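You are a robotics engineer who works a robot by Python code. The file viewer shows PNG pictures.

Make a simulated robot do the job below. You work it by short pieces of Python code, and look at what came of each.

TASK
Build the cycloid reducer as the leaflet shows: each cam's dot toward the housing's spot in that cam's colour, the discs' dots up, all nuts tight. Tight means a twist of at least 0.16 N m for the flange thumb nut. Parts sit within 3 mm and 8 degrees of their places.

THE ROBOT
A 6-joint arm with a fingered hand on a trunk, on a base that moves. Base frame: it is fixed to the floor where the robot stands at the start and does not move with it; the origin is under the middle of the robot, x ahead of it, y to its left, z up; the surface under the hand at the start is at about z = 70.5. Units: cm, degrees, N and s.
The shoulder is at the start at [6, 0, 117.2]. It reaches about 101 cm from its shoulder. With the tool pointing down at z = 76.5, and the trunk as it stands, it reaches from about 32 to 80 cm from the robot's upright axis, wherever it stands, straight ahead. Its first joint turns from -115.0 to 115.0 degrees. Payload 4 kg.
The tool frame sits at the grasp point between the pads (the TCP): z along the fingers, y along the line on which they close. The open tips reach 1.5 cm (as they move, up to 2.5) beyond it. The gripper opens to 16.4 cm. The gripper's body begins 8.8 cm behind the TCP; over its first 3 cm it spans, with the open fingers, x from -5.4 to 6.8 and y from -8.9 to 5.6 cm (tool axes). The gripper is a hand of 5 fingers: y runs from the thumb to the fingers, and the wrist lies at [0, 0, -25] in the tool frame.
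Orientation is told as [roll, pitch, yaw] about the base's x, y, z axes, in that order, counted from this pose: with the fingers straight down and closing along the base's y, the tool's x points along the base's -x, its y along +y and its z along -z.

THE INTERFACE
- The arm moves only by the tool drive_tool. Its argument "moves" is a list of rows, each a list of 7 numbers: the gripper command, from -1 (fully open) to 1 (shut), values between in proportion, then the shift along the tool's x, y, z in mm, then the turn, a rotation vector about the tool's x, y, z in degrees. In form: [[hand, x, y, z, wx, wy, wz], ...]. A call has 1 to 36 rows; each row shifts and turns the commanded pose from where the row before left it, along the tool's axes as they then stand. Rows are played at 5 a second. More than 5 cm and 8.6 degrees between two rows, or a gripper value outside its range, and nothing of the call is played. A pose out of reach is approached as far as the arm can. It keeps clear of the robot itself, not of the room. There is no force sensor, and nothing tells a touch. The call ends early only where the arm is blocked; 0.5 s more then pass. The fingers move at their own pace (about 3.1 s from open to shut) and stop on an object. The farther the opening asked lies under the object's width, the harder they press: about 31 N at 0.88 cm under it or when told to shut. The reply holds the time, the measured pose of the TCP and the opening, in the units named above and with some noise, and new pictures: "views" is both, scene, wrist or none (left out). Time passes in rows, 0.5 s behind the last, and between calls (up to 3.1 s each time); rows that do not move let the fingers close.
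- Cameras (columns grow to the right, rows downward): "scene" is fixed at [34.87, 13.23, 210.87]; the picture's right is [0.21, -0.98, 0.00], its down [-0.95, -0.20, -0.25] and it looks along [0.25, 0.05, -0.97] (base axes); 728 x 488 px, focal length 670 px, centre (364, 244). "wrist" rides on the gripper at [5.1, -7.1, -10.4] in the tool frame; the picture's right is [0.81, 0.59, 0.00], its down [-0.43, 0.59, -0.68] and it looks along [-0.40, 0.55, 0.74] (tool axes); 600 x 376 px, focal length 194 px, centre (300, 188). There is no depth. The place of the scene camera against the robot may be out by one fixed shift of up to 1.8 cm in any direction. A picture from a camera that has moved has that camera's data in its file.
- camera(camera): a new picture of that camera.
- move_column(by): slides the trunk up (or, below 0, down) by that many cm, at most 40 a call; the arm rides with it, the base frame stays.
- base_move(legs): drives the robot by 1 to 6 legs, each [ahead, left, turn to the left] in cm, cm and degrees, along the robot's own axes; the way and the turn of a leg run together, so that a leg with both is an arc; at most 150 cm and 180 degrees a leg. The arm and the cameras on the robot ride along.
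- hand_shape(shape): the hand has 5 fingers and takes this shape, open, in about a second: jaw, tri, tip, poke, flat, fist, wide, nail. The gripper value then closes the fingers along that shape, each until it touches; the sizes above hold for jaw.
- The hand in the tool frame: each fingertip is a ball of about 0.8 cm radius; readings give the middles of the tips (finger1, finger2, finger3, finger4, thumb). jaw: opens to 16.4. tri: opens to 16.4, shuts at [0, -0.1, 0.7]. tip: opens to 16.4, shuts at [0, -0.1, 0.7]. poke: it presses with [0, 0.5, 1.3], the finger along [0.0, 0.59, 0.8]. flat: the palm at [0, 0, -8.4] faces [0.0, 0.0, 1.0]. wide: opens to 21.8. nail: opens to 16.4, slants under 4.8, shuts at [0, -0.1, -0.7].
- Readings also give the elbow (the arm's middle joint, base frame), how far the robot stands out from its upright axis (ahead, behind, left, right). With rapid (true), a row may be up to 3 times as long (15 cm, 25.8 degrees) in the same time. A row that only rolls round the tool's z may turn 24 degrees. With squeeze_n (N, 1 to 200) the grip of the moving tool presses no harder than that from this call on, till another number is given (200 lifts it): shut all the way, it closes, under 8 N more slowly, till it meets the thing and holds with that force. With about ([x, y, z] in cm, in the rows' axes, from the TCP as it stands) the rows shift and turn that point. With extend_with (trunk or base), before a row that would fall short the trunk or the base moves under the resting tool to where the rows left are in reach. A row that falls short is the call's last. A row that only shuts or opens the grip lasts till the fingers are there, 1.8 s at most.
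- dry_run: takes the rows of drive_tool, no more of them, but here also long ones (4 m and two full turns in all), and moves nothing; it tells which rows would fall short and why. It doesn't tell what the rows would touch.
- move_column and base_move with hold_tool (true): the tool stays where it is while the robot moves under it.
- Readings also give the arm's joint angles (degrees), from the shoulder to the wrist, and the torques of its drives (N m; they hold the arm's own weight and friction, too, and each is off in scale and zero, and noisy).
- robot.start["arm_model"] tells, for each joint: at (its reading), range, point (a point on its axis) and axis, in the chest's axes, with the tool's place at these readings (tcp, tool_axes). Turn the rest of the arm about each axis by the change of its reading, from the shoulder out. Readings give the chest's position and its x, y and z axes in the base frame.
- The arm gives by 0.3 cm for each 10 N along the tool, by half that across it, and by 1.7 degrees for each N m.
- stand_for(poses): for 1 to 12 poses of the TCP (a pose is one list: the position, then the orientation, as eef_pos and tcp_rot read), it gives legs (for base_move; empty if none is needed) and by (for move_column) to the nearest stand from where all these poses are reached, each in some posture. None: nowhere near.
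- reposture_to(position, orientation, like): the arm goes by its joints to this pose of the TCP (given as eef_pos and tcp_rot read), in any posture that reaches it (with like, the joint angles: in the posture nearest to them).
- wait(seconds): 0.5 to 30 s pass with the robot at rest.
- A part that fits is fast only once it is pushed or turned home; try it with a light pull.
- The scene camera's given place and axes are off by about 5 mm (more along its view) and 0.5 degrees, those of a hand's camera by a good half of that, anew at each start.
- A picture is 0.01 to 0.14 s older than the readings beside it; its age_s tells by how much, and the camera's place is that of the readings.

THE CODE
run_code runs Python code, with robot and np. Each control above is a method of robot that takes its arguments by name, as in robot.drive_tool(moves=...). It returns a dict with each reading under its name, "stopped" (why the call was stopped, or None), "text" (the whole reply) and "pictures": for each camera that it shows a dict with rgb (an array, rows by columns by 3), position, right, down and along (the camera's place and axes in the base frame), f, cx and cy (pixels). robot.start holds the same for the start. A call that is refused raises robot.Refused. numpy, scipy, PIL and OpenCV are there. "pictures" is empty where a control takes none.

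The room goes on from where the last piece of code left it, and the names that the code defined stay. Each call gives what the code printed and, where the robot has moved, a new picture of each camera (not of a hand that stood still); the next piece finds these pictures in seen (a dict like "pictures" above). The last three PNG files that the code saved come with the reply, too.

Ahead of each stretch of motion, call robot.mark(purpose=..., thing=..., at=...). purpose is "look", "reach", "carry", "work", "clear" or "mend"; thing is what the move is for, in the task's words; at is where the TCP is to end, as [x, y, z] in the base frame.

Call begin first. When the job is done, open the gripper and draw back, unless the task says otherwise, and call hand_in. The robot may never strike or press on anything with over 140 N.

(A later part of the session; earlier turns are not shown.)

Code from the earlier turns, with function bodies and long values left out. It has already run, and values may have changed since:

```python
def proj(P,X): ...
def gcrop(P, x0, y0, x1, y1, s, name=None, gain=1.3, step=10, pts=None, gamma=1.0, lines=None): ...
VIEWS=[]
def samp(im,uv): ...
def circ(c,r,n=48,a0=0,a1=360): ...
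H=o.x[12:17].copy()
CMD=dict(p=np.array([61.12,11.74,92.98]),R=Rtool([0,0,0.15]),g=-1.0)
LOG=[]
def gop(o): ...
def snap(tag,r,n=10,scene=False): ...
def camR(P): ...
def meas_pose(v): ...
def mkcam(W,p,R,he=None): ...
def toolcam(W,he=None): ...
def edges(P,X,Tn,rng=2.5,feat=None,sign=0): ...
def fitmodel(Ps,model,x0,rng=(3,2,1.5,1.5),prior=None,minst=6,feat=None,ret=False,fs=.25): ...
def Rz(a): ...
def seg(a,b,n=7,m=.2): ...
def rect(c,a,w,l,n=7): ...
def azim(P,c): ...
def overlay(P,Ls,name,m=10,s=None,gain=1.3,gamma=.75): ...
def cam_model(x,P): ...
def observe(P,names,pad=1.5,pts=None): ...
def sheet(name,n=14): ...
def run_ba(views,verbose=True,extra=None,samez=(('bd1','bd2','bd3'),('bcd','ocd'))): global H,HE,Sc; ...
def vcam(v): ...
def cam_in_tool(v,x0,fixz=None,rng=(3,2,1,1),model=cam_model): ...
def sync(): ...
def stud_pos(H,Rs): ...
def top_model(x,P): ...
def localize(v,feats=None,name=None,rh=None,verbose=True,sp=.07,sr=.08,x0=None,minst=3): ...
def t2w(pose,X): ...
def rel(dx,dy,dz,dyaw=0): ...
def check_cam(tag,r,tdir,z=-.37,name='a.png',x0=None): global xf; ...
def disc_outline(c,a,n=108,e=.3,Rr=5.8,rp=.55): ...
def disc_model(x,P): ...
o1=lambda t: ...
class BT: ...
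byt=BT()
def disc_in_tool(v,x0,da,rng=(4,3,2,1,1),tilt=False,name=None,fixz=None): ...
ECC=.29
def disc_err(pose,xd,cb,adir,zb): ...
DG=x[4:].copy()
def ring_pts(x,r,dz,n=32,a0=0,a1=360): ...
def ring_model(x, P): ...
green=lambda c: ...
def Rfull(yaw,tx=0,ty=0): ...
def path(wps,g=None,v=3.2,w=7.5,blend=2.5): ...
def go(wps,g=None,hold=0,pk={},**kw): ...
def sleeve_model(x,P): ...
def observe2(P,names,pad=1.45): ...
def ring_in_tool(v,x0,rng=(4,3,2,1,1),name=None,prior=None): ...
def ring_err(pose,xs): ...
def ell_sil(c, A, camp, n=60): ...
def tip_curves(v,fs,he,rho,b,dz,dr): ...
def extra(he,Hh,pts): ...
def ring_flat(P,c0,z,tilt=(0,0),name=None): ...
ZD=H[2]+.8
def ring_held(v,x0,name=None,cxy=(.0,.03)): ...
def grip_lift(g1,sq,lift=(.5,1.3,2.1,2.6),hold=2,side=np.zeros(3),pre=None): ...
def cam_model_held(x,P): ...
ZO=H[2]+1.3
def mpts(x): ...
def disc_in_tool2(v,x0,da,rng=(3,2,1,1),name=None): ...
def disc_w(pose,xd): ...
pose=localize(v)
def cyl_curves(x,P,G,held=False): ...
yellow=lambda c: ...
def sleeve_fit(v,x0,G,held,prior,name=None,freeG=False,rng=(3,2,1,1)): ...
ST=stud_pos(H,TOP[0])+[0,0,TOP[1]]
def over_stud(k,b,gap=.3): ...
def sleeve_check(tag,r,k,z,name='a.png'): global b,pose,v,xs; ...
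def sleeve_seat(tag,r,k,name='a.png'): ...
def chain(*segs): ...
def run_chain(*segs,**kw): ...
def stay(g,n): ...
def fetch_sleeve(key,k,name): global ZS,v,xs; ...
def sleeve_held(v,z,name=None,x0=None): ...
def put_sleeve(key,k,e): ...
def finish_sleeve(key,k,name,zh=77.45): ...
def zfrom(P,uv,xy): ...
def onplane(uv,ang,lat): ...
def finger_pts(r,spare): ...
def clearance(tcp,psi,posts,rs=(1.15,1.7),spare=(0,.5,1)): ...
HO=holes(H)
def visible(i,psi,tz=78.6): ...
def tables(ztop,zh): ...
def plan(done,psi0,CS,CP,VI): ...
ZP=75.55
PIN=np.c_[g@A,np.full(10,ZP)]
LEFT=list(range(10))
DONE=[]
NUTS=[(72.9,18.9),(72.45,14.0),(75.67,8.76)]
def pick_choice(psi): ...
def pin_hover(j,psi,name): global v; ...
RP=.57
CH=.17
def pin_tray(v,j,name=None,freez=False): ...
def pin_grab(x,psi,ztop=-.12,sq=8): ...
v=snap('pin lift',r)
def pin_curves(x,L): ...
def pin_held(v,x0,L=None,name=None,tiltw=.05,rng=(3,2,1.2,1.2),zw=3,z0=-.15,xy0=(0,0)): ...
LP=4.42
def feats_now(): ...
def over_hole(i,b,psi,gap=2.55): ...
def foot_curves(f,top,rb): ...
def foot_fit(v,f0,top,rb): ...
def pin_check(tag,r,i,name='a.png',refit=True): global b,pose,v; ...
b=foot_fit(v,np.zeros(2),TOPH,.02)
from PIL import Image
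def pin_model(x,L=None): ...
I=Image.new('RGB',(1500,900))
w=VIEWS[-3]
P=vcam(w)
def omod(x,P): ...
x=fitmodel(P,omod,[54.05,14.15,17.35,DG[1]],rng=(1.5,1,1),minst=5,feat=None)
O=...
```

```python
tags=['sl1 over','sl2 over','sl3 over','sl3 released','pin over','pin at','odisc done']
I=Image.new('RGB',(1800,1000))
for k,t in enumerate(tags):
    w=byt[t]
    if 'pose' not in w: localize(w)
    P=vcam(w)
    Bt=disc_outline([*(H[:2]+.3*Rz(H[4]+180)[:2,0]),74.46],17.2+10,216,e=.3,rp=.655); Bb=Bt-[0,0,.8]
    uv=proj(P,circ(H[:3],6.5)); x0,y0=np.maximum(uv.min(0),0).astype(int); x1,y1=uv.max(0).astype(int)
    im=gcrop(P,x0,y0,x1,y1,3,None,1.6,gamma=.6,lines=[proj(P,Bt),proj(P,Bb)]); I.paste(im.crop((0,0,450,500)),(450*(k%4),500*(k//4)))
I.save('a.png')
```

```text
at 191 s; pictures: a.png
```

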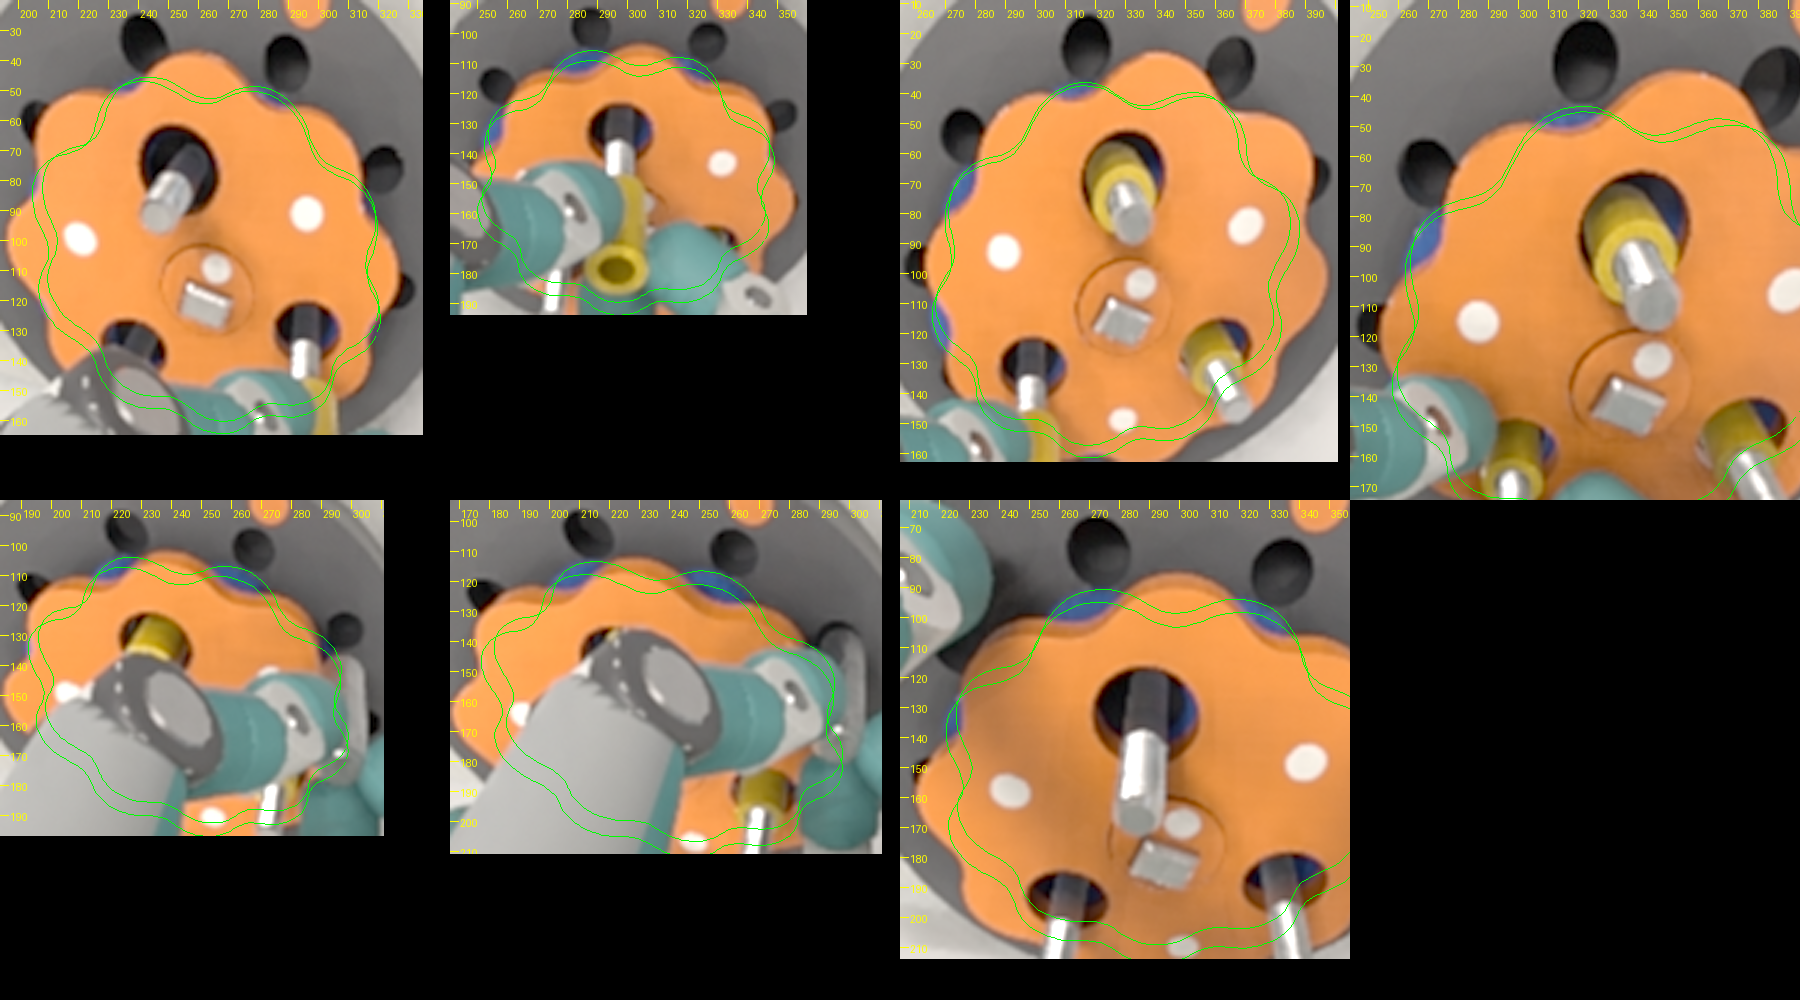

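```python
PX=np.array([-0.015,-0.061,0.232,-0.183,0.064])
def pin_check(tag,r,i,name='a.png',dz=0,xyw=20):
    global b,pose,v,PX
    v=snap(tag,r); pose=localize(v,feats_now()); T=toolcam(v['W']); P=vcam(v)
    best=None
    for d in sorted({0,dz,dz/2}):
        x0=PX+[0,0,d,0,0]
        x=fitmodel(T,lambda x,P:pin_model(x),x0,rng=(2,1.5,1.2),minst=2,fs=.35,prior=lambda x:(x[:2]-PX[:2])*xyw,ret=True)
        Ls=pin_model(x); X=Ls[0]; u,n,s=edges(T,X,np.gradient(X,axis=0),1.0,None); sc_=np.median(s)
        if best is None or sc_>best[0]: best=(sc_,x)
    PX=best[1]; b=np.r_[PX[3:5],PX[2]-LP]
    h=fitmodel(P,lambda x,P:[circ([x[0],x[1],HO[i][2]],.6,20,234.5+CMD['yaw']-75,234.5+CMD['yaw']+60)],HO[i][:2],rng=(1.5,1),minst=2,ret=True,prior=lambda x:(x-HO[i][:2])*8)
    e=t2w(pose,b)-np.r_[h,HO[i][2]]; print('pin in hand',PX,'hole-HO',h-HO[i][:2],'\nfoot - hole',e,'top - hole',t2w(pose,PX[:3])-HO[i])
    I=Image.new('RGB',(1000,750))
    I.paste(gcrop(T,272,115,322,190,10,None,1.6,gamma=.6,lines=[proj(T,l) for l in pin_model(PX)]+[proj(P,circ(np.r_[h,HO[i][2]],.6,30,0,359))]),(0,0)); I.paste(gcrop(T,272,115,322,190,10,None,1.6,gamma=.6),(500,0)); I.save(name); return e
robot.mark(purpose='mend',thing='ring pin 1',at=[HO[1][0],HO[1][1],78.1])
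r=go([rel(0,0,.3),rel(-.15,0,.3)],hold=1,pk=dict(v=.4,blend=.1))
e=pin_check('pin1 up',r,1)
```

```text
t 192.5 cmd [56.05 19.58 77.93] [   0.    0. -102.] err [-0.11 -0.11 -0.02] rot [-0.1, -0.2, -102.2] open 0.92 tq [0.96, -18.18, 0.13, -5.26, -0.1, -0.12, 0.1] chz 108.09
loc pin1 up d [-0.05 -0.08  0.06 -0.01  0.01 -0.    0.02] used [ 0  9 10] pos [56.01 19.31 77.96] rot [  -0.08   -0.19 -102.1 ] off [-0.04 -0.26  0.03]
pin in hand [-0.02 -0.06  0.15 -0.15  0.06] hole-HO [-0.01 -0.11] 
foot - hole [0.03 0.14 0.02] top - hole [-0.12 -0.06  4.44]
at 193 s; pictures: scene, wrist, a.png
```

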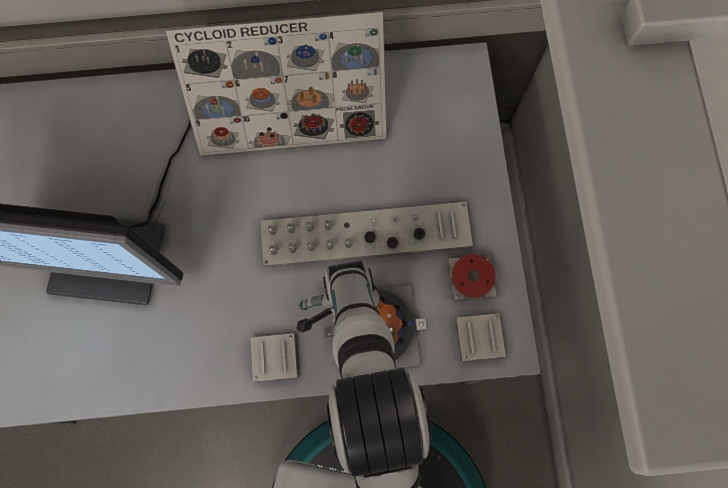

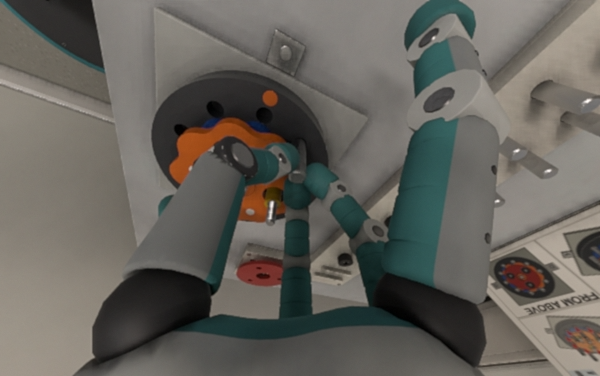

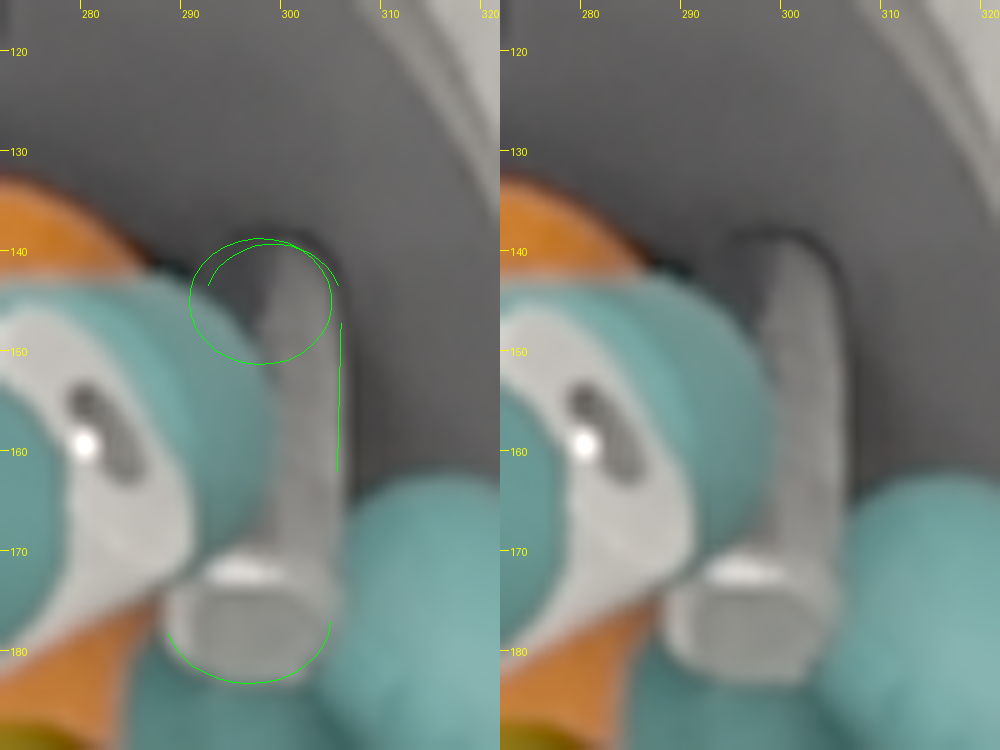

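```python
robot.mark(purpose='carry',thing='ring pin 1',at=[HO[1][0],HO[1][1],77.4])
r=go([rel(0,0,-.65)],hold=1,pk=dict(v=.4,blend=.1))
e=pin_check('pin1 down',r,1,dz=.5)
```

```text
t 193.6 cmd [56.05 19.58 77.28] [   0.    0. -102.] err [-0.09 -0.26  0.03] rot [-0.1, -0.2, -102.2] open 0.9 tq [1.78, -19.5, -0.04, -5.03, 0.07, -0.04, 0.06] chz 108.09
loc pin1 down d [ 0.01  0.01  0.05 -0.02  0.02  0.02  0.02] used [ 0  9 10] pos [55.99 19.31 77.37] rot [  -0.07   -0.25 -102.12] off [-0.06 -0.27  0.09]
pin in hand [-0.02 -0.06  0.13 -0.13  0.19] hole-HO [-0.06 -0.02] 
foot - hole [ 0.17 -0.01 -0.58] top - hole [-0.14 -0.07  3.84]
at 194 s; pictures: scene, wrist, a.png
```

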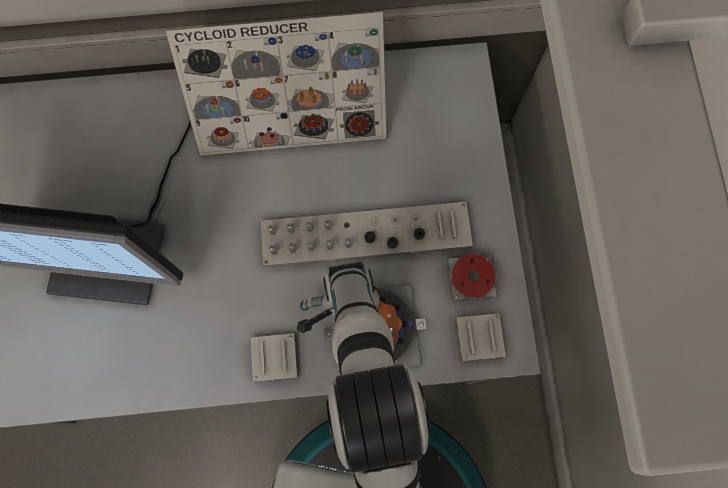

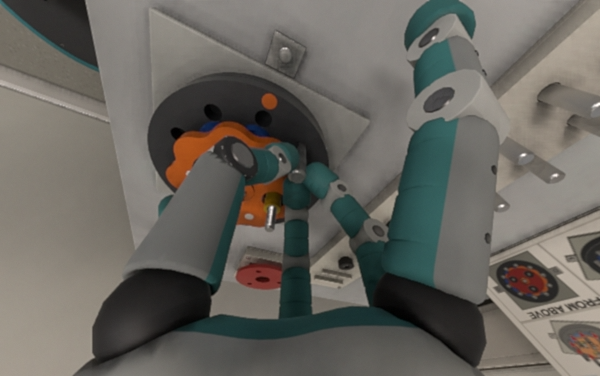

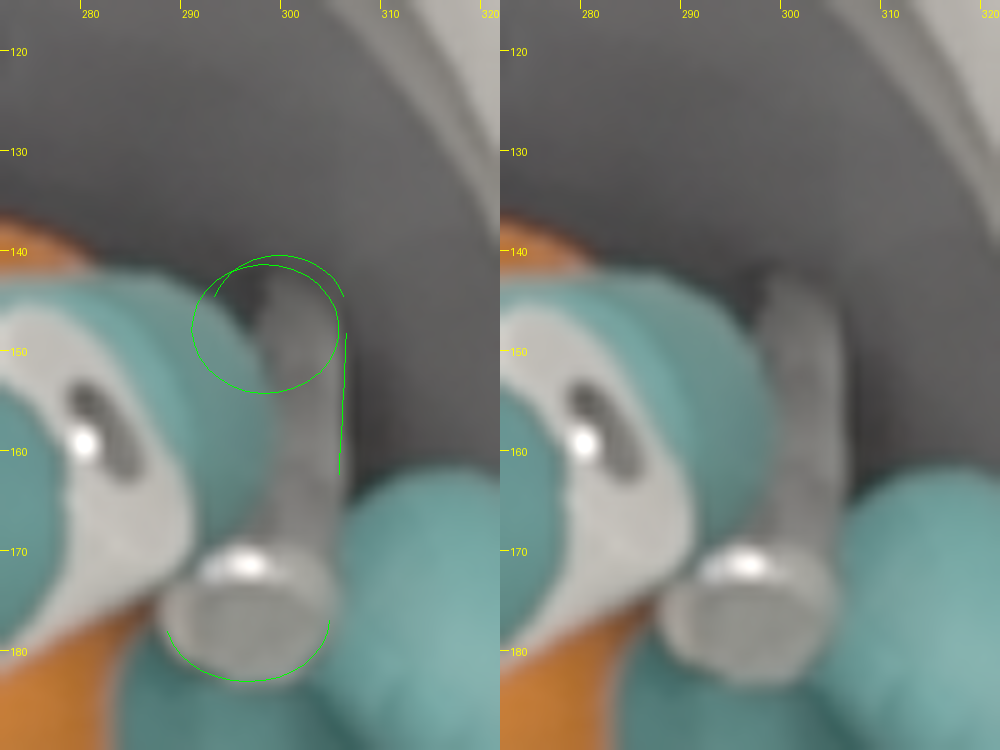

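```python
robot.mark(purpose='clear',thing='ring pin 1',at=[HO[1][0],HO[1][1],77.6])
r=go([rel(.1,.06,.1)],g=gop(2.3),hold=3,pk=dict(v=.4,blend=.1))
v=snap('pin1 rel',r); pose=localize(v,feats_now()); P=vcam(v)
def seated_model(x,i):
    az=234.5+CMD['yaw']; top=x[:3]
    return [circ(top-[0,0,CH*.6],RP-.02,16,az+100,az+270), circ(top,RP-CH,20)]
I=Image.new('RGB',(1000,750)); T=toolcam(v['W'])
I.paste(gcrop(T,272,115,322,190,10,None,1.6,gamma=.6,lines=[proj(P,circ(HO[1]+[0,0,z],RP,30,0,359)) for z in (0,3.0,3.8)]),(0,0)); I.paste(gcrop(T,272,115,322,190,10,None,1.6,gamma=.6),(500,0)); I.save('a.png')
```

```text
t 195.9 cmd [56.15 19.64 77.38] [   0.    0. -102.] err [-0.24 -0.18 -0.01] rot [-0.1, -0.2, -102.2] open 2.26 tq [1.84, -18.8, 0.17, -5.55, 0.0, -0.06, 0.11] chz 108.09
loc pin1 rel d [ 0.02 -0.01  0.01 -0.01  0.    0.01  0.02] used [ 0  8  9 10] pos [56.06 19.4  77.42] rot [  -0.08   -0.17 -102.11] off [-0.09 -0.24  0.04]
at 196 s; pictures: scene, wrist, a.png
```

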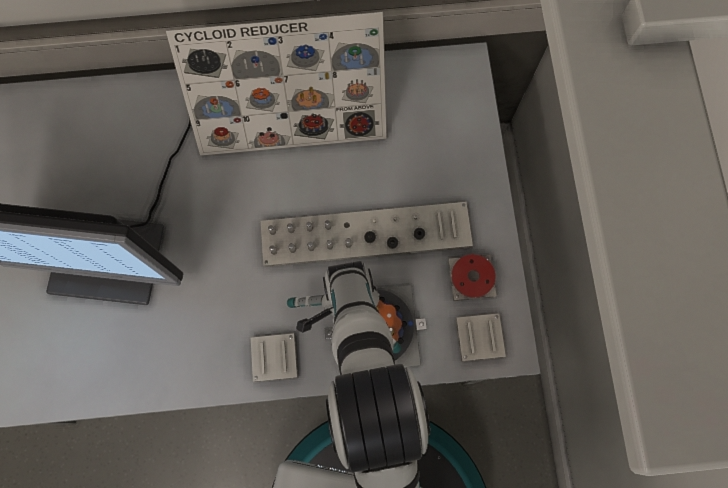

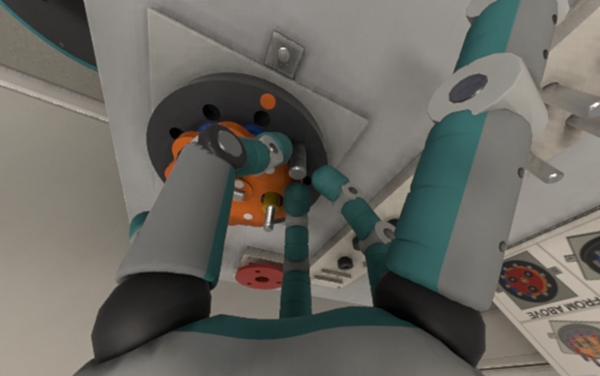

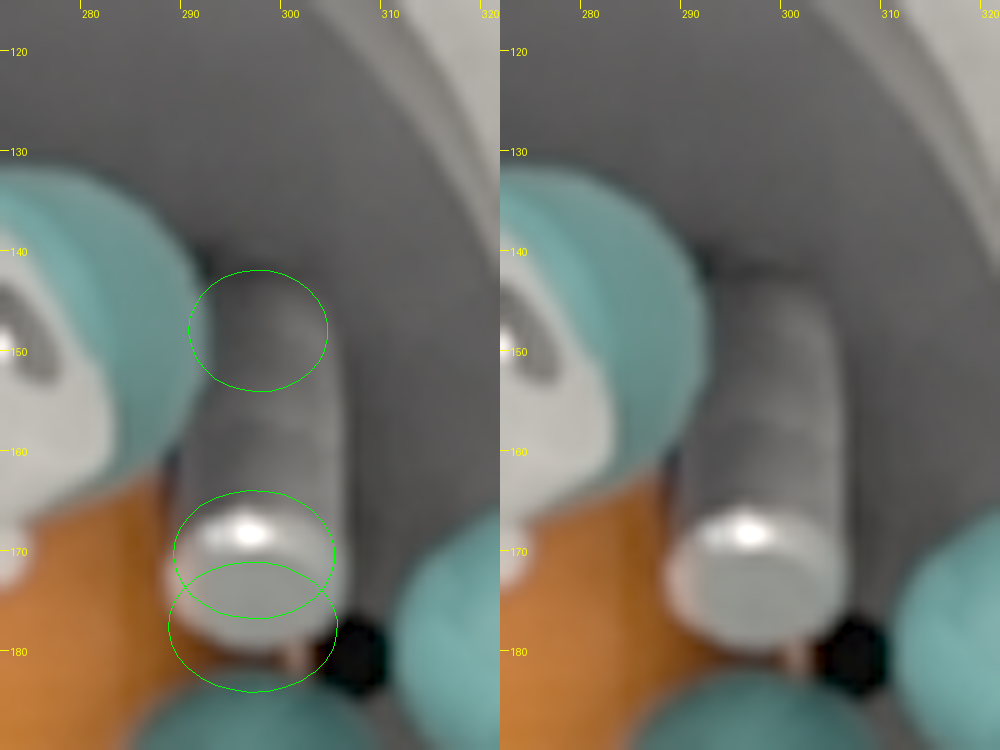

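```python
xs=fitmodel(P,lambda x,P:[circ(x-[0,0,CH*.6],RP+.02,16,234.5-102+100,234.5-102+270)],HO[1]+[0,0,3.4],rng=(2,1.5,1),minst=2,prior=lambda x:(x[:2]-HO[1][:2])*30); print('top above housing',xs[2]-H[2])
c=[]
for w in VIEWS:
    if 'pose' not in w: continue
    Pw=vcam(w)
    for i in range(10):
        d=HO[i]-Pw['position']; ang=np.degrees(np.arctan2(np.hypot(*d[:2]),-d[2])); u=proj(Pw,HO[i][None])[0]
        if 15<u[0]<585 and 15<u[1]<360 and 10<ang<28 and np.linalg.norm(d)<16:
            px=samp(Pw['rgbf'],u[None])[0]
            if px.max()<45: c.append((np.linalg.norm(d),ang,w['tag'],i))
c.sort(); print(len(c)); I=Image.new('RGB',(1600,900))
for k,(d,ang,t,i) in enumerate(c[:15]):
    Pw=vcam(byt[t]); u=proj(Pw,HO[i][None])[0].astype(int)
    im=gcrop(Pw,u[0]-15,u[1]-15,u[0]+15,u[1]+15,10,None,5,gamma=.8,lines=[proj(Pw,circ(HO[i]-[0,0,1.0],.6,30,0,359))] if k%2 else None); I.paste(im,(320*(k%5),300*(k//5))); print(k,t,i,round(d,1),round(ang))
I.save('a.png')
```

```text
fit [56.078, 19.411, 77.072] n 18 med 0.17 inl 0.89
top above housing 3.408027167700297
75
0 spacer released 9 11.6 16
1 spacer released 8 11.7 17
2 spacer seated 9 11.7 16
3 spacer seated 8 11.8 17
4 bcam pressed 5 11.8 13
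5 bcam seated 5 11.9 13
6 slide post 7 12.1 18
7 bdisc released 5 12.1 17
8 nail down 6 12.1 25
9 bdisc released 6 12.1 17
10 bdisc on 5 12.1 17
11 bdisc on 6 12.2 18
12 bcam pressed 6 12.6 24
13 bcam seated 6 12.6 23
14 bcam pressed 4 12.7 25
at 196 s; pictures: a.png
```

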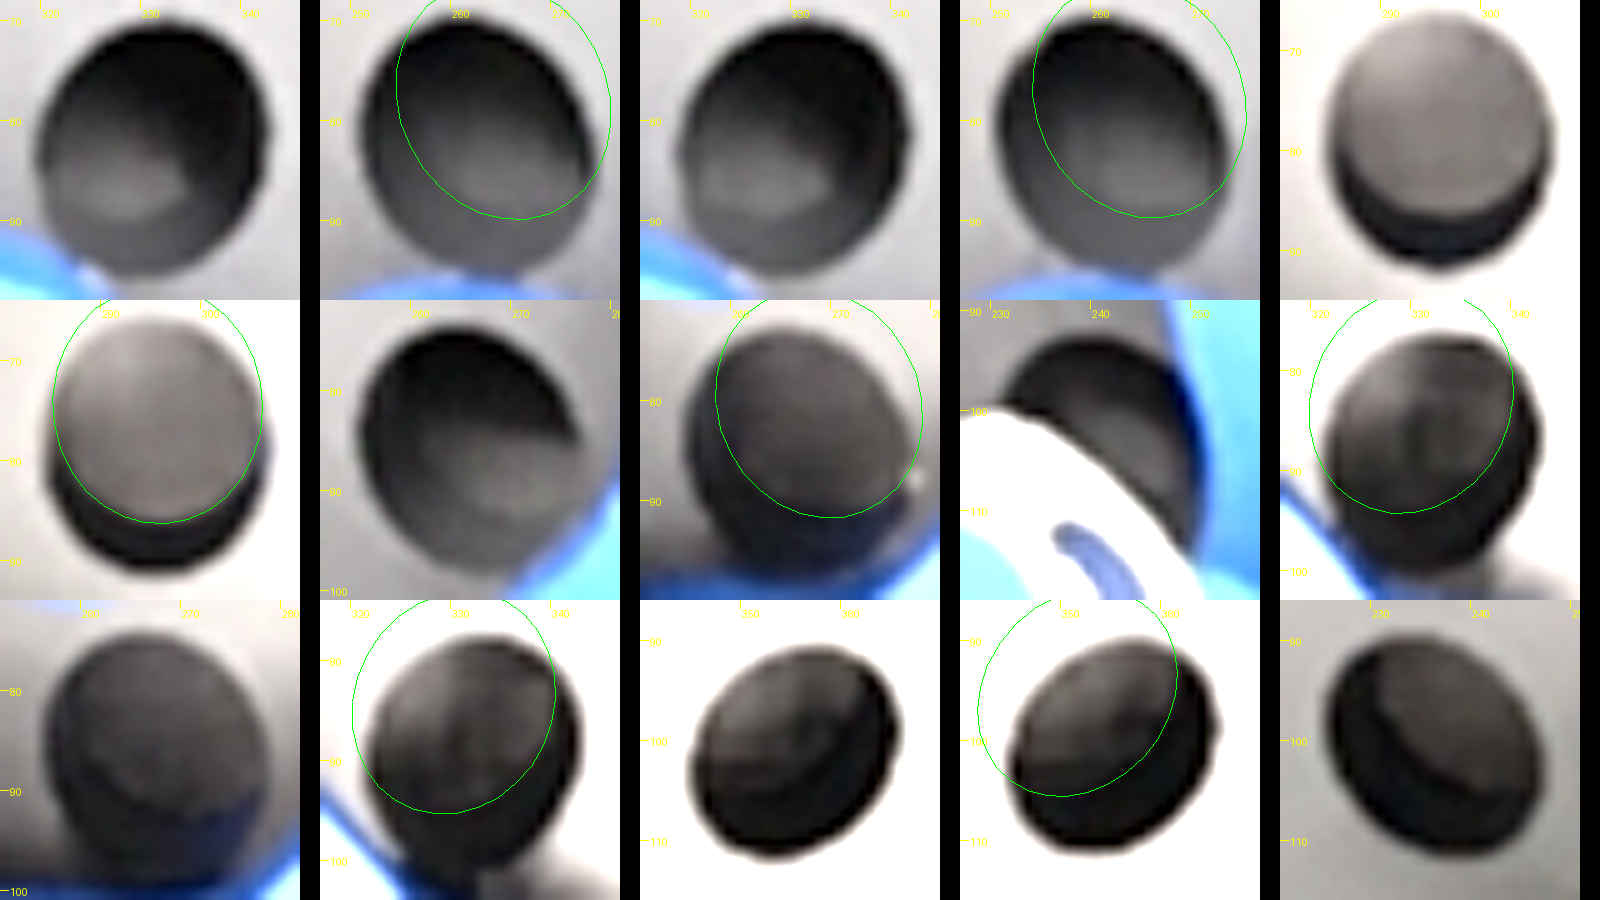

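```python
DONE.append(1)
CS,CP,VI=tables(77.07,77.6)
pl,c=plan(DONE,-102,CS,CP,VI); print(pl,c)
for i,psi,_,_ in pl[:2]: print(i,psi,pick_choice(psi))
```

```text
[(0, -99, 0.53, 0.5), (7, -90, 0.8, 0.4), (8, -60, 1.02, 0.5), (5, -33, 0.86, 0.4), (4, 0, 0.51, 0.3), (9, 9, 0.38, 0.3), (6, 54, 0.48, 0.5), (3, 72, 0.31, 0.4), (2, 66, 0.41, 0.3)] 1.2451493114167078
0 -99 [(np.float64(0.57), 4), (np.float64(0.57), 3), (np.float64(0.57), 2), (np.float64(0.49), 5), (np.float64(0.49), 1), (np.float64(0.39), 9), (np.float64(0.39), 8), (np.float64(0.39), 7), (np.float64(0.39), 6)]
7 -90 [(np.float64(0.6), 9), (np.float64(0.6), 8), (np.float64(0.46), 7), (np.float64(-0.18), 4), (np.float64(-0.18), 3), (np.float64(-0.18), 2), (np.float64(-0.24), 6), (np.float64(-0.24), 5), (np.float64(-0.24), 1)]
at 196 s; pictures: none, as the robot has not moved
```

```python
import functools
def assign(pl):
    psis=[p[1] for p in pl]
    C={}
    for psi in set(psis):
        for j in LEFT:
            tcp=np.r_[PIN[j,:2],ZP+.1]
            C[psi,j,-1]=clearance(tcp,psi,[(x,y,73.7,1.3) for x,y in NUTS]+[(HO[k][0],HO[k][1],77.07,.6) for k in range(10)],rs=(1.15,1.9),spare=(.3,.6,1))
            for k in LEFT:
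                if k!=j: C[psi,j,k]=clearance(tcp,psi,[(PIN[k,0],PIN[k,1],ZP,.6)],rs=(1.15,1.9),spare=(.3,.6,1))
    @functools.lru_cache(None)
    def f(left):
        if not left: return 0,()
        psi=psis[len(psis)-len(left)]; best=(1e9,())
        for j in left:
            c=min([C[psi,j,k] for k in left if k!=j]+[C[psi,j,-1]]); s,h=f(tuple(k for k in left if k!=j))
            s+=max(.6-c,0)**2
            if s<best[0]: best=(s,((j,round(float(c),2)),)+h)
        return best
    return f(tuple(LEFT))
print(assign(pl))
```

```text
(np.float64(0.0007454447750278047), ((2, 0.57), (8, 0.6), (3, 0.61), (1, 1.4), (4, 2.6), (9, 3.25), (7, 0.92), (6, 1.66), (5, 1.56)))
at 196 s; pictures: none, as the robot has not moved
```

```python
SEQ=[(0,-99,2),(7,-90,8),(8,-60,3),(5,-33,1),(4,0,4),(9,9,9),(6,54,7),(3,72,6),(2,66,5)]
i,psi,j=SEQ[0]
r=pin_hover(j,psi,'ring pin 2'); x=pin_tray(v,j,'a.png')
```

```text
t 199.3 cmd [72.57 32.31 77.4 ] [  0.   0. -99.] err [-0.09 -0.38  0.18] rot [0.0, -0.1, -99.0] open 2.26 tq [1.75, -27.21, 0.16, -7.26, 0.06, 0.01, 0.03] chz 108.07
fit [-0.246, -0.224, -1.784] n 35 med 0.08 inl 0.89
expected [-0.14 -0.16 -1.95] top z 75.71305916243226
at 199 s; pictures: scene, wrist, a.png
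```

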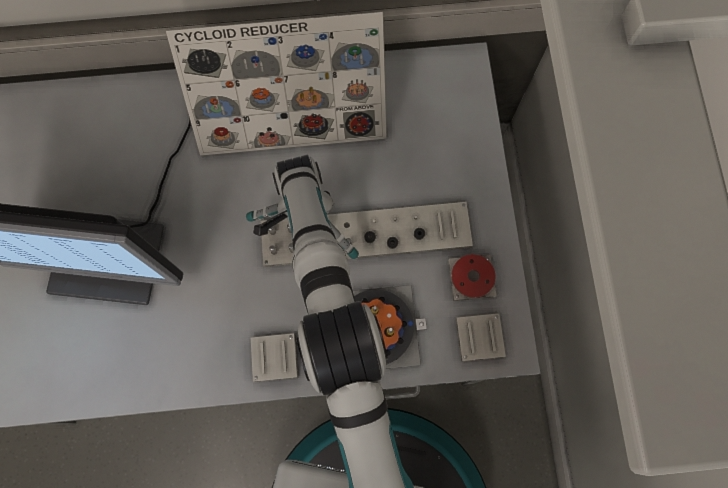

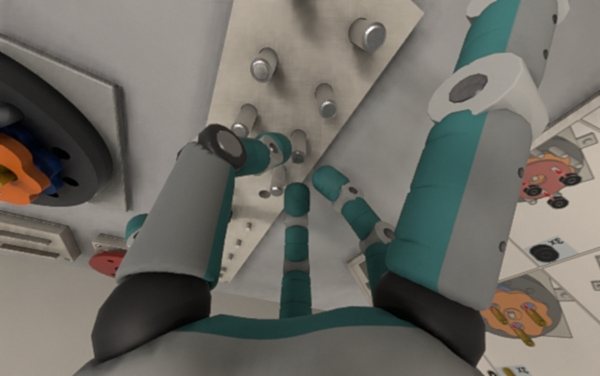

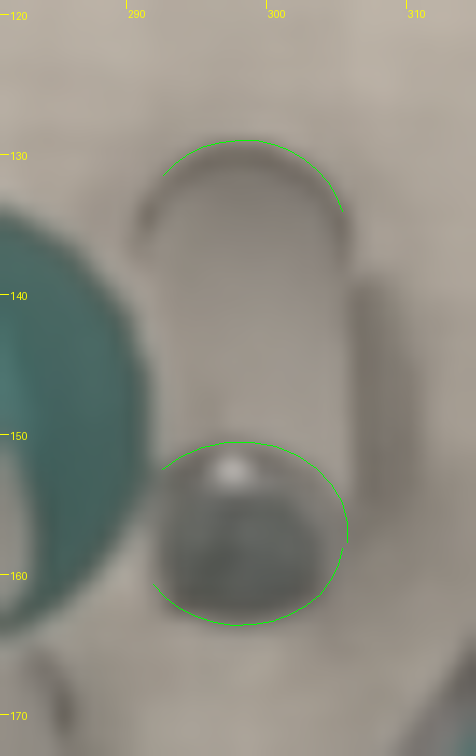

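```python
PX0=np.array([-.015,-.06,-.2,-.04,-.07]); OFFP=np.array([-.05,-.25,.13])
def pin_take(x,psi,i,name,sq=8):
    d=Rz(psi)@(x[:3]-[0,.02,0])
    run_chain(lambda:path([rel(d[0],d[1],-.5),rel(d[0],d[1],x[2]+.12)],v=.9,blend=.3),squeeze_n=sq,quiet=True) if 0 else None
    t=HO[i]+[0,0,2.6]-Rz(psi)@np.r_[PX0[3:5],PX0[2]-LP]-OFFP
    a=CMD['p'][:2]+d[:2]; q=a+(t[:2]-a)*np.linspace(0,1,60)[:,None]
    near=min(np.hypot(*(q-s[:2]).T).min() for s in ST); near2=min([np.hypot(*(q[:-3]-HO[k][:2]).T).min() for k in DONE]+[9])
    z=84.3 if near<2.0 else (82.6 if near2<2.2 else 81.6)
    r=run_chain(lambda:path([rel(d[0],d[1],-.5),rel(d[0],d[1],x[2]+.12)],v=.9,blend=.3),lambda:stay(CMD['g'],1),lambda:stay(1.0,1),lambda:path([rel(0,0,2.4)],v=1.2),squeeze_n=sq)
    if not .75<r['opening']<1.15: print('GRIP?'); return None
    robot.mark(purpose='carry',thing=name,at=[HO[i][0],HO[i][1],77.6])
    return go([rel(0,0,z-CMD['p'][2]),(t[0],t[1],z,psi),(*t,psi)],hold=1,pk=dict(v=2.8,blend=1.0))
def pin_check(tag,r,i,name='a.png',full=False,dz=0):
    """full: hole wholly visible"""
    global b,pose,v,PX,HD
    v=snap(tag,r); pose=localize(v,feats_now()); T=toolcam(v['W']); P=vcam(v)
    best=None; base=PX0 if full else PX
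    for d in sorted({0,dz,dz/2}):
        x0=base+[0,0,d,0,0]
        x=fitmodel(T,lambda x,P:pin_model(x),x0,rng=(2,1.5,1.2),minst=2,fs=.35,prior=lambda x:np.r_[(x[:2]-base[:2])*(7 if full else 20),(x[2]-x0[2])*(7 if full else 2)],ret=True)
        X=pin_model(x)[0]; u,n,s=edges(T,X,np.gradient(X,axis=0),1.0,None); sc_=np.median(s)
        if best is None or sc_>best[0]: best=(sc_,x)
    PX=best[1]; b=np.r_[PX[3:5],PX[2]-LP]; az=234.5+CMD['yaw']
    h=fitmodel(P,lambda x,P:[circ([x[0],x[1],HO[i][2]],.6,20,*((0,359) if full else (az-75,az+60)))],HO[i][:2],rng=(1.5,1),minst=2,ret=True,prior=lambda x:(x-HO[i][:2])*8)
    e=t2w(pose,b)-np.r_[h,HO[i][2]]; print('pin in hand',PX,'hole-HO',h-HO[i][:2],'\nfoot - hole',e,'top - hole',t2w(pose,PX[:3])-HO[i])
    I=Image.new('RGB',(1000,750))
    I.paste(gcrop(T,272,115,322,190,10,None,1.6,gamma=.6,lines=[proj(T,l) for l in pin_model(PX)]+[proj(P,circ(np.r_[h,HO[i][2]],.6,30,0,359))]),(0,0)); I.paste(gcrop(T,272,115,322,190,10,None,1.6,gamma=.6),(500,0)); I.save(name); return e
r=pin_take(x,psi,i,'ring pin 2'); LEFT.remove(j)
e=pin_check('pin2 over',r,i,full=True)
```

```text
t 202.9 cmd [72.37 32.59 78.14] [  0.   0. -99.] err [-0.09 -0.37  0.01] rot [0.0, -0.2, -99.0] open 0.65 tq [1.66, -26.62, 0.24, -8.38, 0.07, -0.07, 0.13] chz 108.07
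GRIP?
Traceback (most recent call last):
  File "code125", line 29, in <module>
    e=pin_check('pin2 over',r,i,full=True)
  File "code125", line 16, in pin_check
    v=snap(tag,r); pose=localize(v,feats_now()); T=toolcam(v['W']); P=vcam(v)
  File "code13", line 55, in snap
    v=dict(tag=tag,W=Wv,r={k:x for k,x in r.items() if k not in('pictures','text')},cp=CMD['p'].copy(),cR=CMD['R'].copy())
                                          ^^^^^^^
AttributeError: 'NoneType' object has no attribute 'items'
at 203 s; pictures: scene, wrist
```

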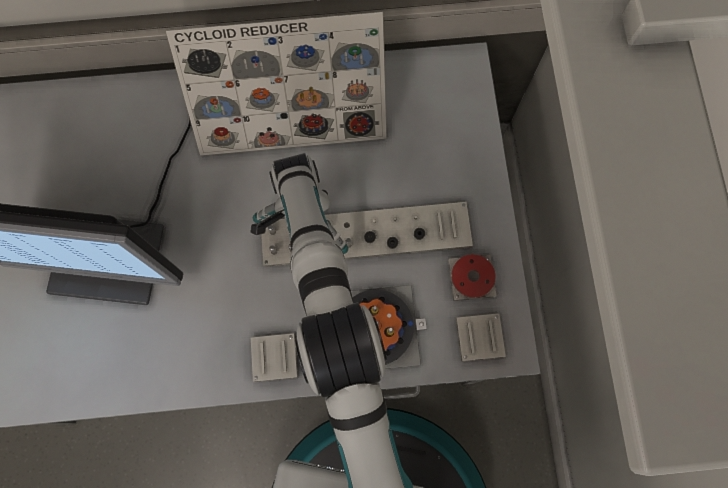

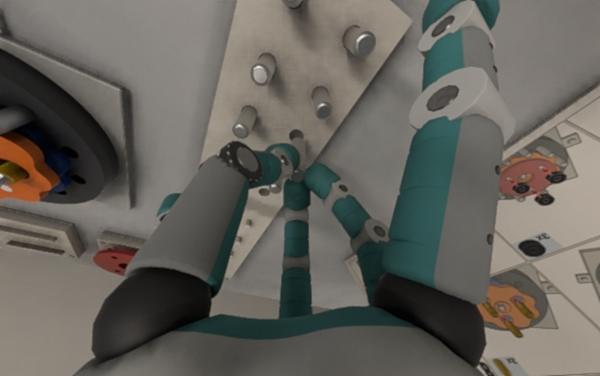

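```python
r=LOG[-1]['r']; v=snap('pin2 lift',r); T=toolcam(v['W']); print(r['fingertips'],r['opening'])
x=fitmodel(T,lambda x,P:pin_model(x),PX0,rng=(3,2,1.5,1.2),minst=2,fs=.35,prior=lambda x:(x[:3]-PX0[:3])*5)
I=Image.new('RGB',(1400,900))
I.paste(gcrop(T,262,110,332,200,10,None,1.6,gamma=.6,lines=[proj(T,l) for l in pin_model(x)]),(0,0)); I.paste(gcrop(T,262,110,332,200,10,None,1.6,gamma=.6),(700,0)); I.save('a.png')
```

```text
[[9.62, -3.08, 0.16], [0.65, 0.93, 0.72], [-0.83, 1.14, 0.66], [-9.04, -2.98, 0.39], [0.02, -1.17, 0.67]] 0.65
fit [-0.096, -0.033, 0.049, -0.119, -0.109] n 41 med 0.14 inl 0.93
at 203 s; pictures: a.png
```

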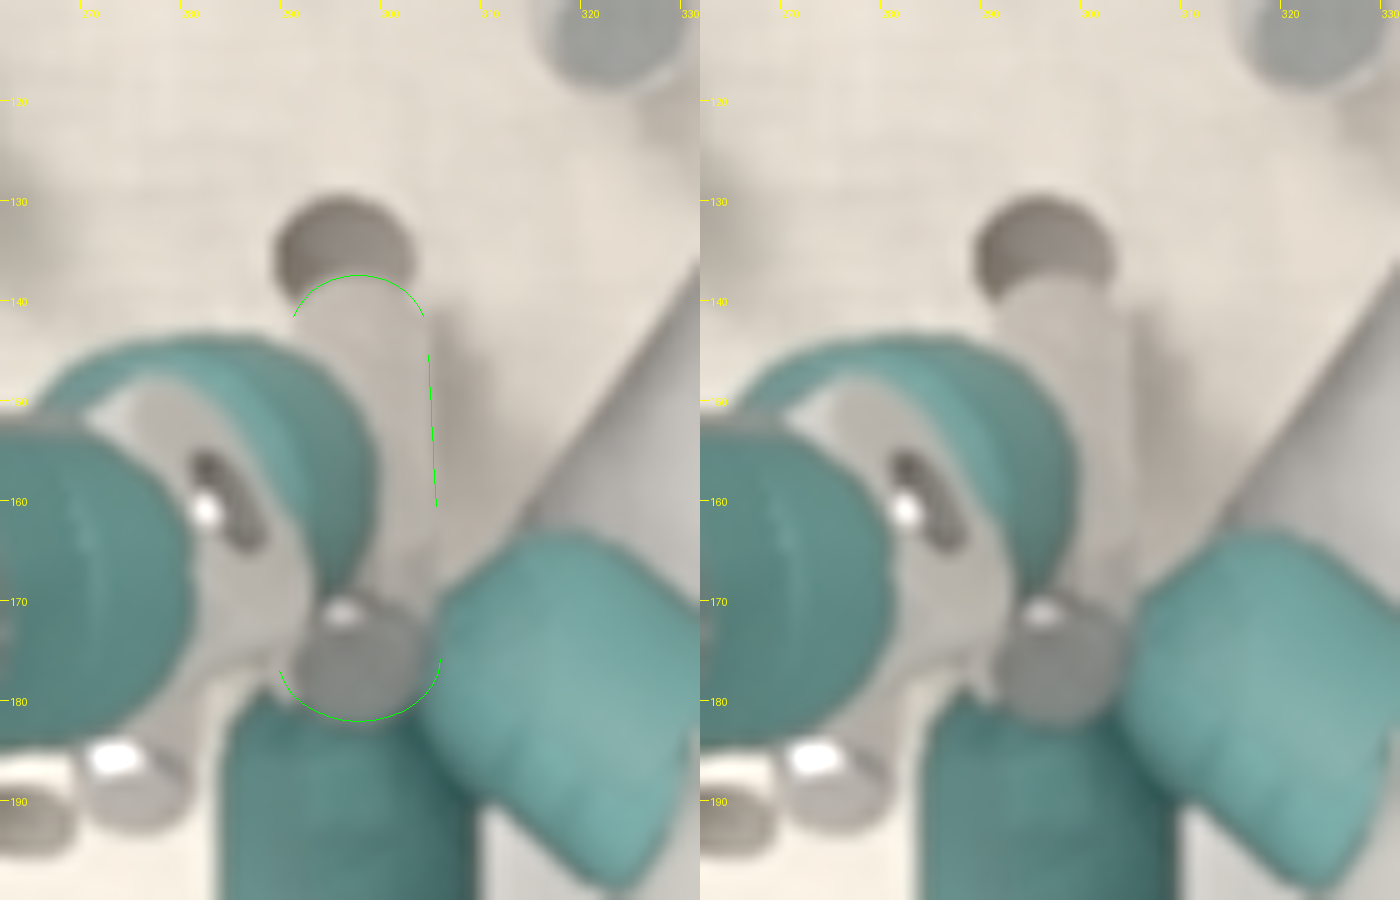

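```python
def thumb_y(v):
    g=v['W']['rgbf'].mean(2); x0,y0=275,154; c=g[y0:y0+13,x0:x0+13]; k=np.unravel_index(c.argmax(),c.shape)
    yy,xx=np.mgrid[:13,:13]; w=np.clip(c-.7*c.max(),0,None)*(np.hypot(yy-k[0],xx-k[1])<2.5)
    return np.array([x0+.5+(w*xx).sum()/w.sum(),y0+.5+(w*yy).sum()/w.sum()])
for t in ('pin over','pin at','pin1 down','pin2 lift'): print(t,thumb_y(byt[t]))
def pin_carry(psi,i,name,b0=None):
    b0=np.r_[PX0[3:5],PX0[2]-LP] if b0 is None else b0
    t=HO[i]+[0,0,2.6]-Rz(psi)@b0-OFFP
    a=CMD['p'][:2]; q=a+(t[:2]-a)*np.linspace(0,1,60)[:,None]
    near=min(np.hypot(*(q-s[:2]).T).min() for s in ST); near2=min([np.hypot(*(q[:-3]-HO[k][:2]).T).min() for k in DONE]+[9])
    z=84.3 if near<2.0 else (82.6 if near2<2.2 else 81.6); print('carry z',z,near,near2)
    robot.mark(purpose='carry',thing=name,at=[HO[i][0],HO[i][1],77.6])
    return go([rel(0,0,z-CMD['p'][2]),(t[0],t[1],z,psi),(*t,psi)],hold=1,pk=dict(v=2.8,blend=1.0))
def pin_check(tag,r,i,name='a.png',full=False,dz=0):
    """full: hole wholly visible"""
    global b,pose,v,PX,HD
    v=snap(tag,r); pose=localize(v,feats_now()); T=toolcam(v['W']); P=vcam(v)
    th=thumb_y(v); ty=-.06+((th-[280.3,159.4])@[1,1])/2/10.5
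    best=None; base=PX0+[0,ty+.06,0,0,(ty+.06)*.6] if full else PX
    for d in sorted({0,dz,dz/2}):
        x0=base+[0,0,d,0,0]
        x=fitmodel(T,lambda x,P:pin_model(x),x0,rng=(2,1.5,1.2),minst=2,fs=.35,prior=lambda x:np.r_[(x[:2]-base[:2])*([2,8] if full else 20),(x[2]-x0[2])*(7 if full else 2)],ret=True)
        X=pin_model(x)[0]; u,n,s=edges(T,X,np.gradient(X,axis=0),1.0,None); sc_=np.median(s)
        if best is None or sc_>best[0]: best=(sc_,x)
    PX=best[1]; b=np.r_[PX[3:5],PX[2]-LP]; az=234.5+CMD['yaw']
    h=fitmodel(P,lambda x,P:[circ([x[0],x[1],HO[i][2]],.6,20,*((0,359) if full else (az-75,az+60)))],HO[i][:2],rng=(1.5,1),minst=2,ret=True,prior=lambda x:(x-HO[i][:2])*8)
    e=t2w(pose,b)-np.r_[h,HO[i][2]]; print('thumb y',round(ty,2),'pin in hand',PX,'hole-HO',h-HO[i][:2],'\nfoot - hole',e,'top - hole',t2w(pose,PX[:3])-HO[i])
    I=Image.new('RGB',(1000,750))
    I.paste(gcrop(T,272,115,322,190,10,None,1.6,gamma=.6,lines=[proj(T,l) for l in pin_model(PX)]+[proj(P,circ(np.r_[h,HO[i][2]],.6,30,0,359))]),(0,0)); I.paste(gcrop(T,272,115,322,190,10,None,1.6,gamma=.6),(500,0)); I.save(name); return e
r=pin_carry(psi,i,'ring pin 2',np.array([-.03,0,-4.62]))
e=pin_check('pin2 over',r,i,full=True); print(LEFT)
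```

```text
pin over [280.28 159.37]
pin at [280.36 159.49]
pin1 down [280.33 159.34]
pin2 lift [282.59 161.07]
carry z 82.6 3.7000936568826073 2.1542728181201514
t 205.9 cmd [52.54 19.68 80.75] [  0.   0. -99.] err [-0.21 -0.38 -0.02] rot [-0.5, -0.3, -99.0] open 0.65 tq [1.94, -16.31, 0.11, -5.74, 0.07, 0.09, 0.11] chz 108.19
loc pin2 over d [ 0.01 -0.    0.07 -0.    0.   -0.03  0.01] used [0 7 8 9] pos [52.47 19.26 80.83] rot [ -0.45  -0.32 -99.05] off [-0.07 -0.41  0.08]
thumb y 0.14 pin in hand [ 0.02  0.14 -0.19 -0.1   0.  ] hole-HO [-0.  0.] 
foot - hole [-0.04 -0.11  2.56] top - hole [ 0.11 -0.23  6.98]
[1, 3, 4, 5, 6, 7, 8, 9]
at 206 s; pictures: scene, wrist, a.png
```

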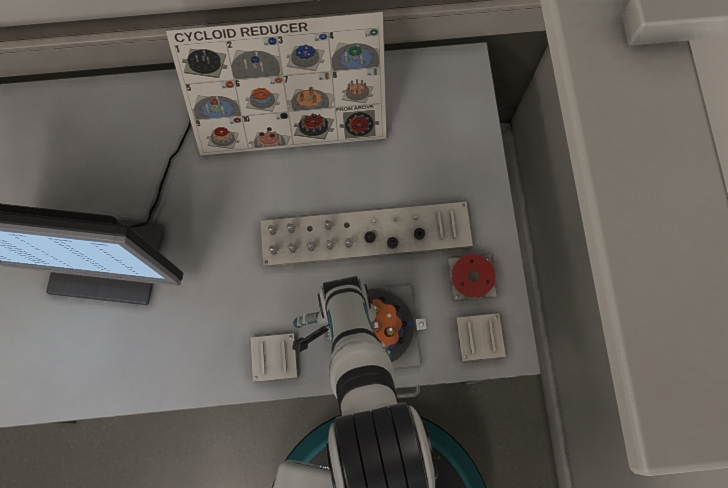

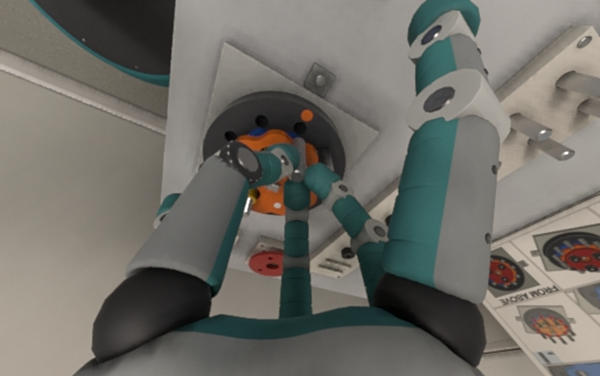

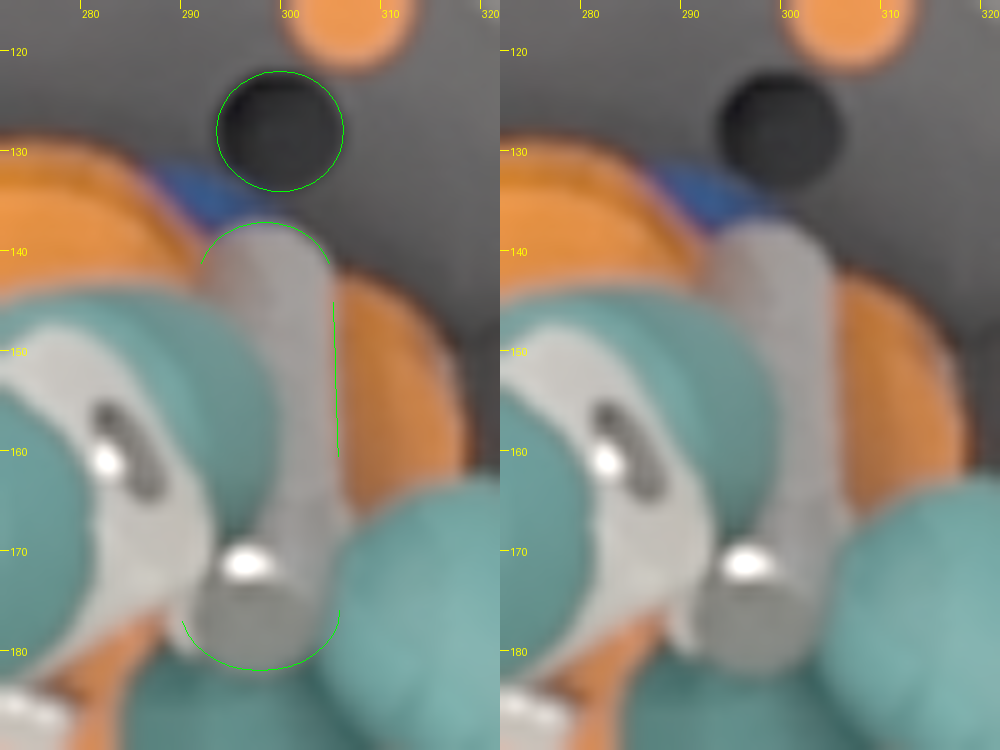

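```python
def pin_lower(e,gap=.33,bias=(0,0)):
    d=-e[:2]+bias
    return go([rel(d[0],d[1],-.25),rel(d[0],d[1],gap-e[2]-.04)],hold=1,pk=dict(v=.8,blend=.15))
r=pin_lower(e,bias=(-.01,-.02)); e=pin_check('pin2 at',r,i)
```

```text
t 207.2 cmd [52.57 19.77 78.48] [  0.   0. -99.] err [-0.18 -0.28  0.09] rot [-0.5, -0.3, -99.0] open 0.67 tq [1.24, -17.28, -0.1, -5.48, 0.02, -0.13, 0.0] chz 108.19
loc pin2 at d [-0.07 -0.05  0.01 -0.02  0.02  0.02  0.02] used [8 9] pos [52.44 19.46 78.59] rot [ -0.48  -0.28 -98.99] off [-0.13 -0.31  0.11]
thumb y 0.14 pin in hand [ 0.02  0.13 -0.19 -0.1   0.01] hole-HO [-0.02 -0.14] 
foot - hole [-0.05  0.23  0.32] top - hole [ 0.07 -0.04  4.74]
at 207 s; pictures: scene, wrist, a.png
```

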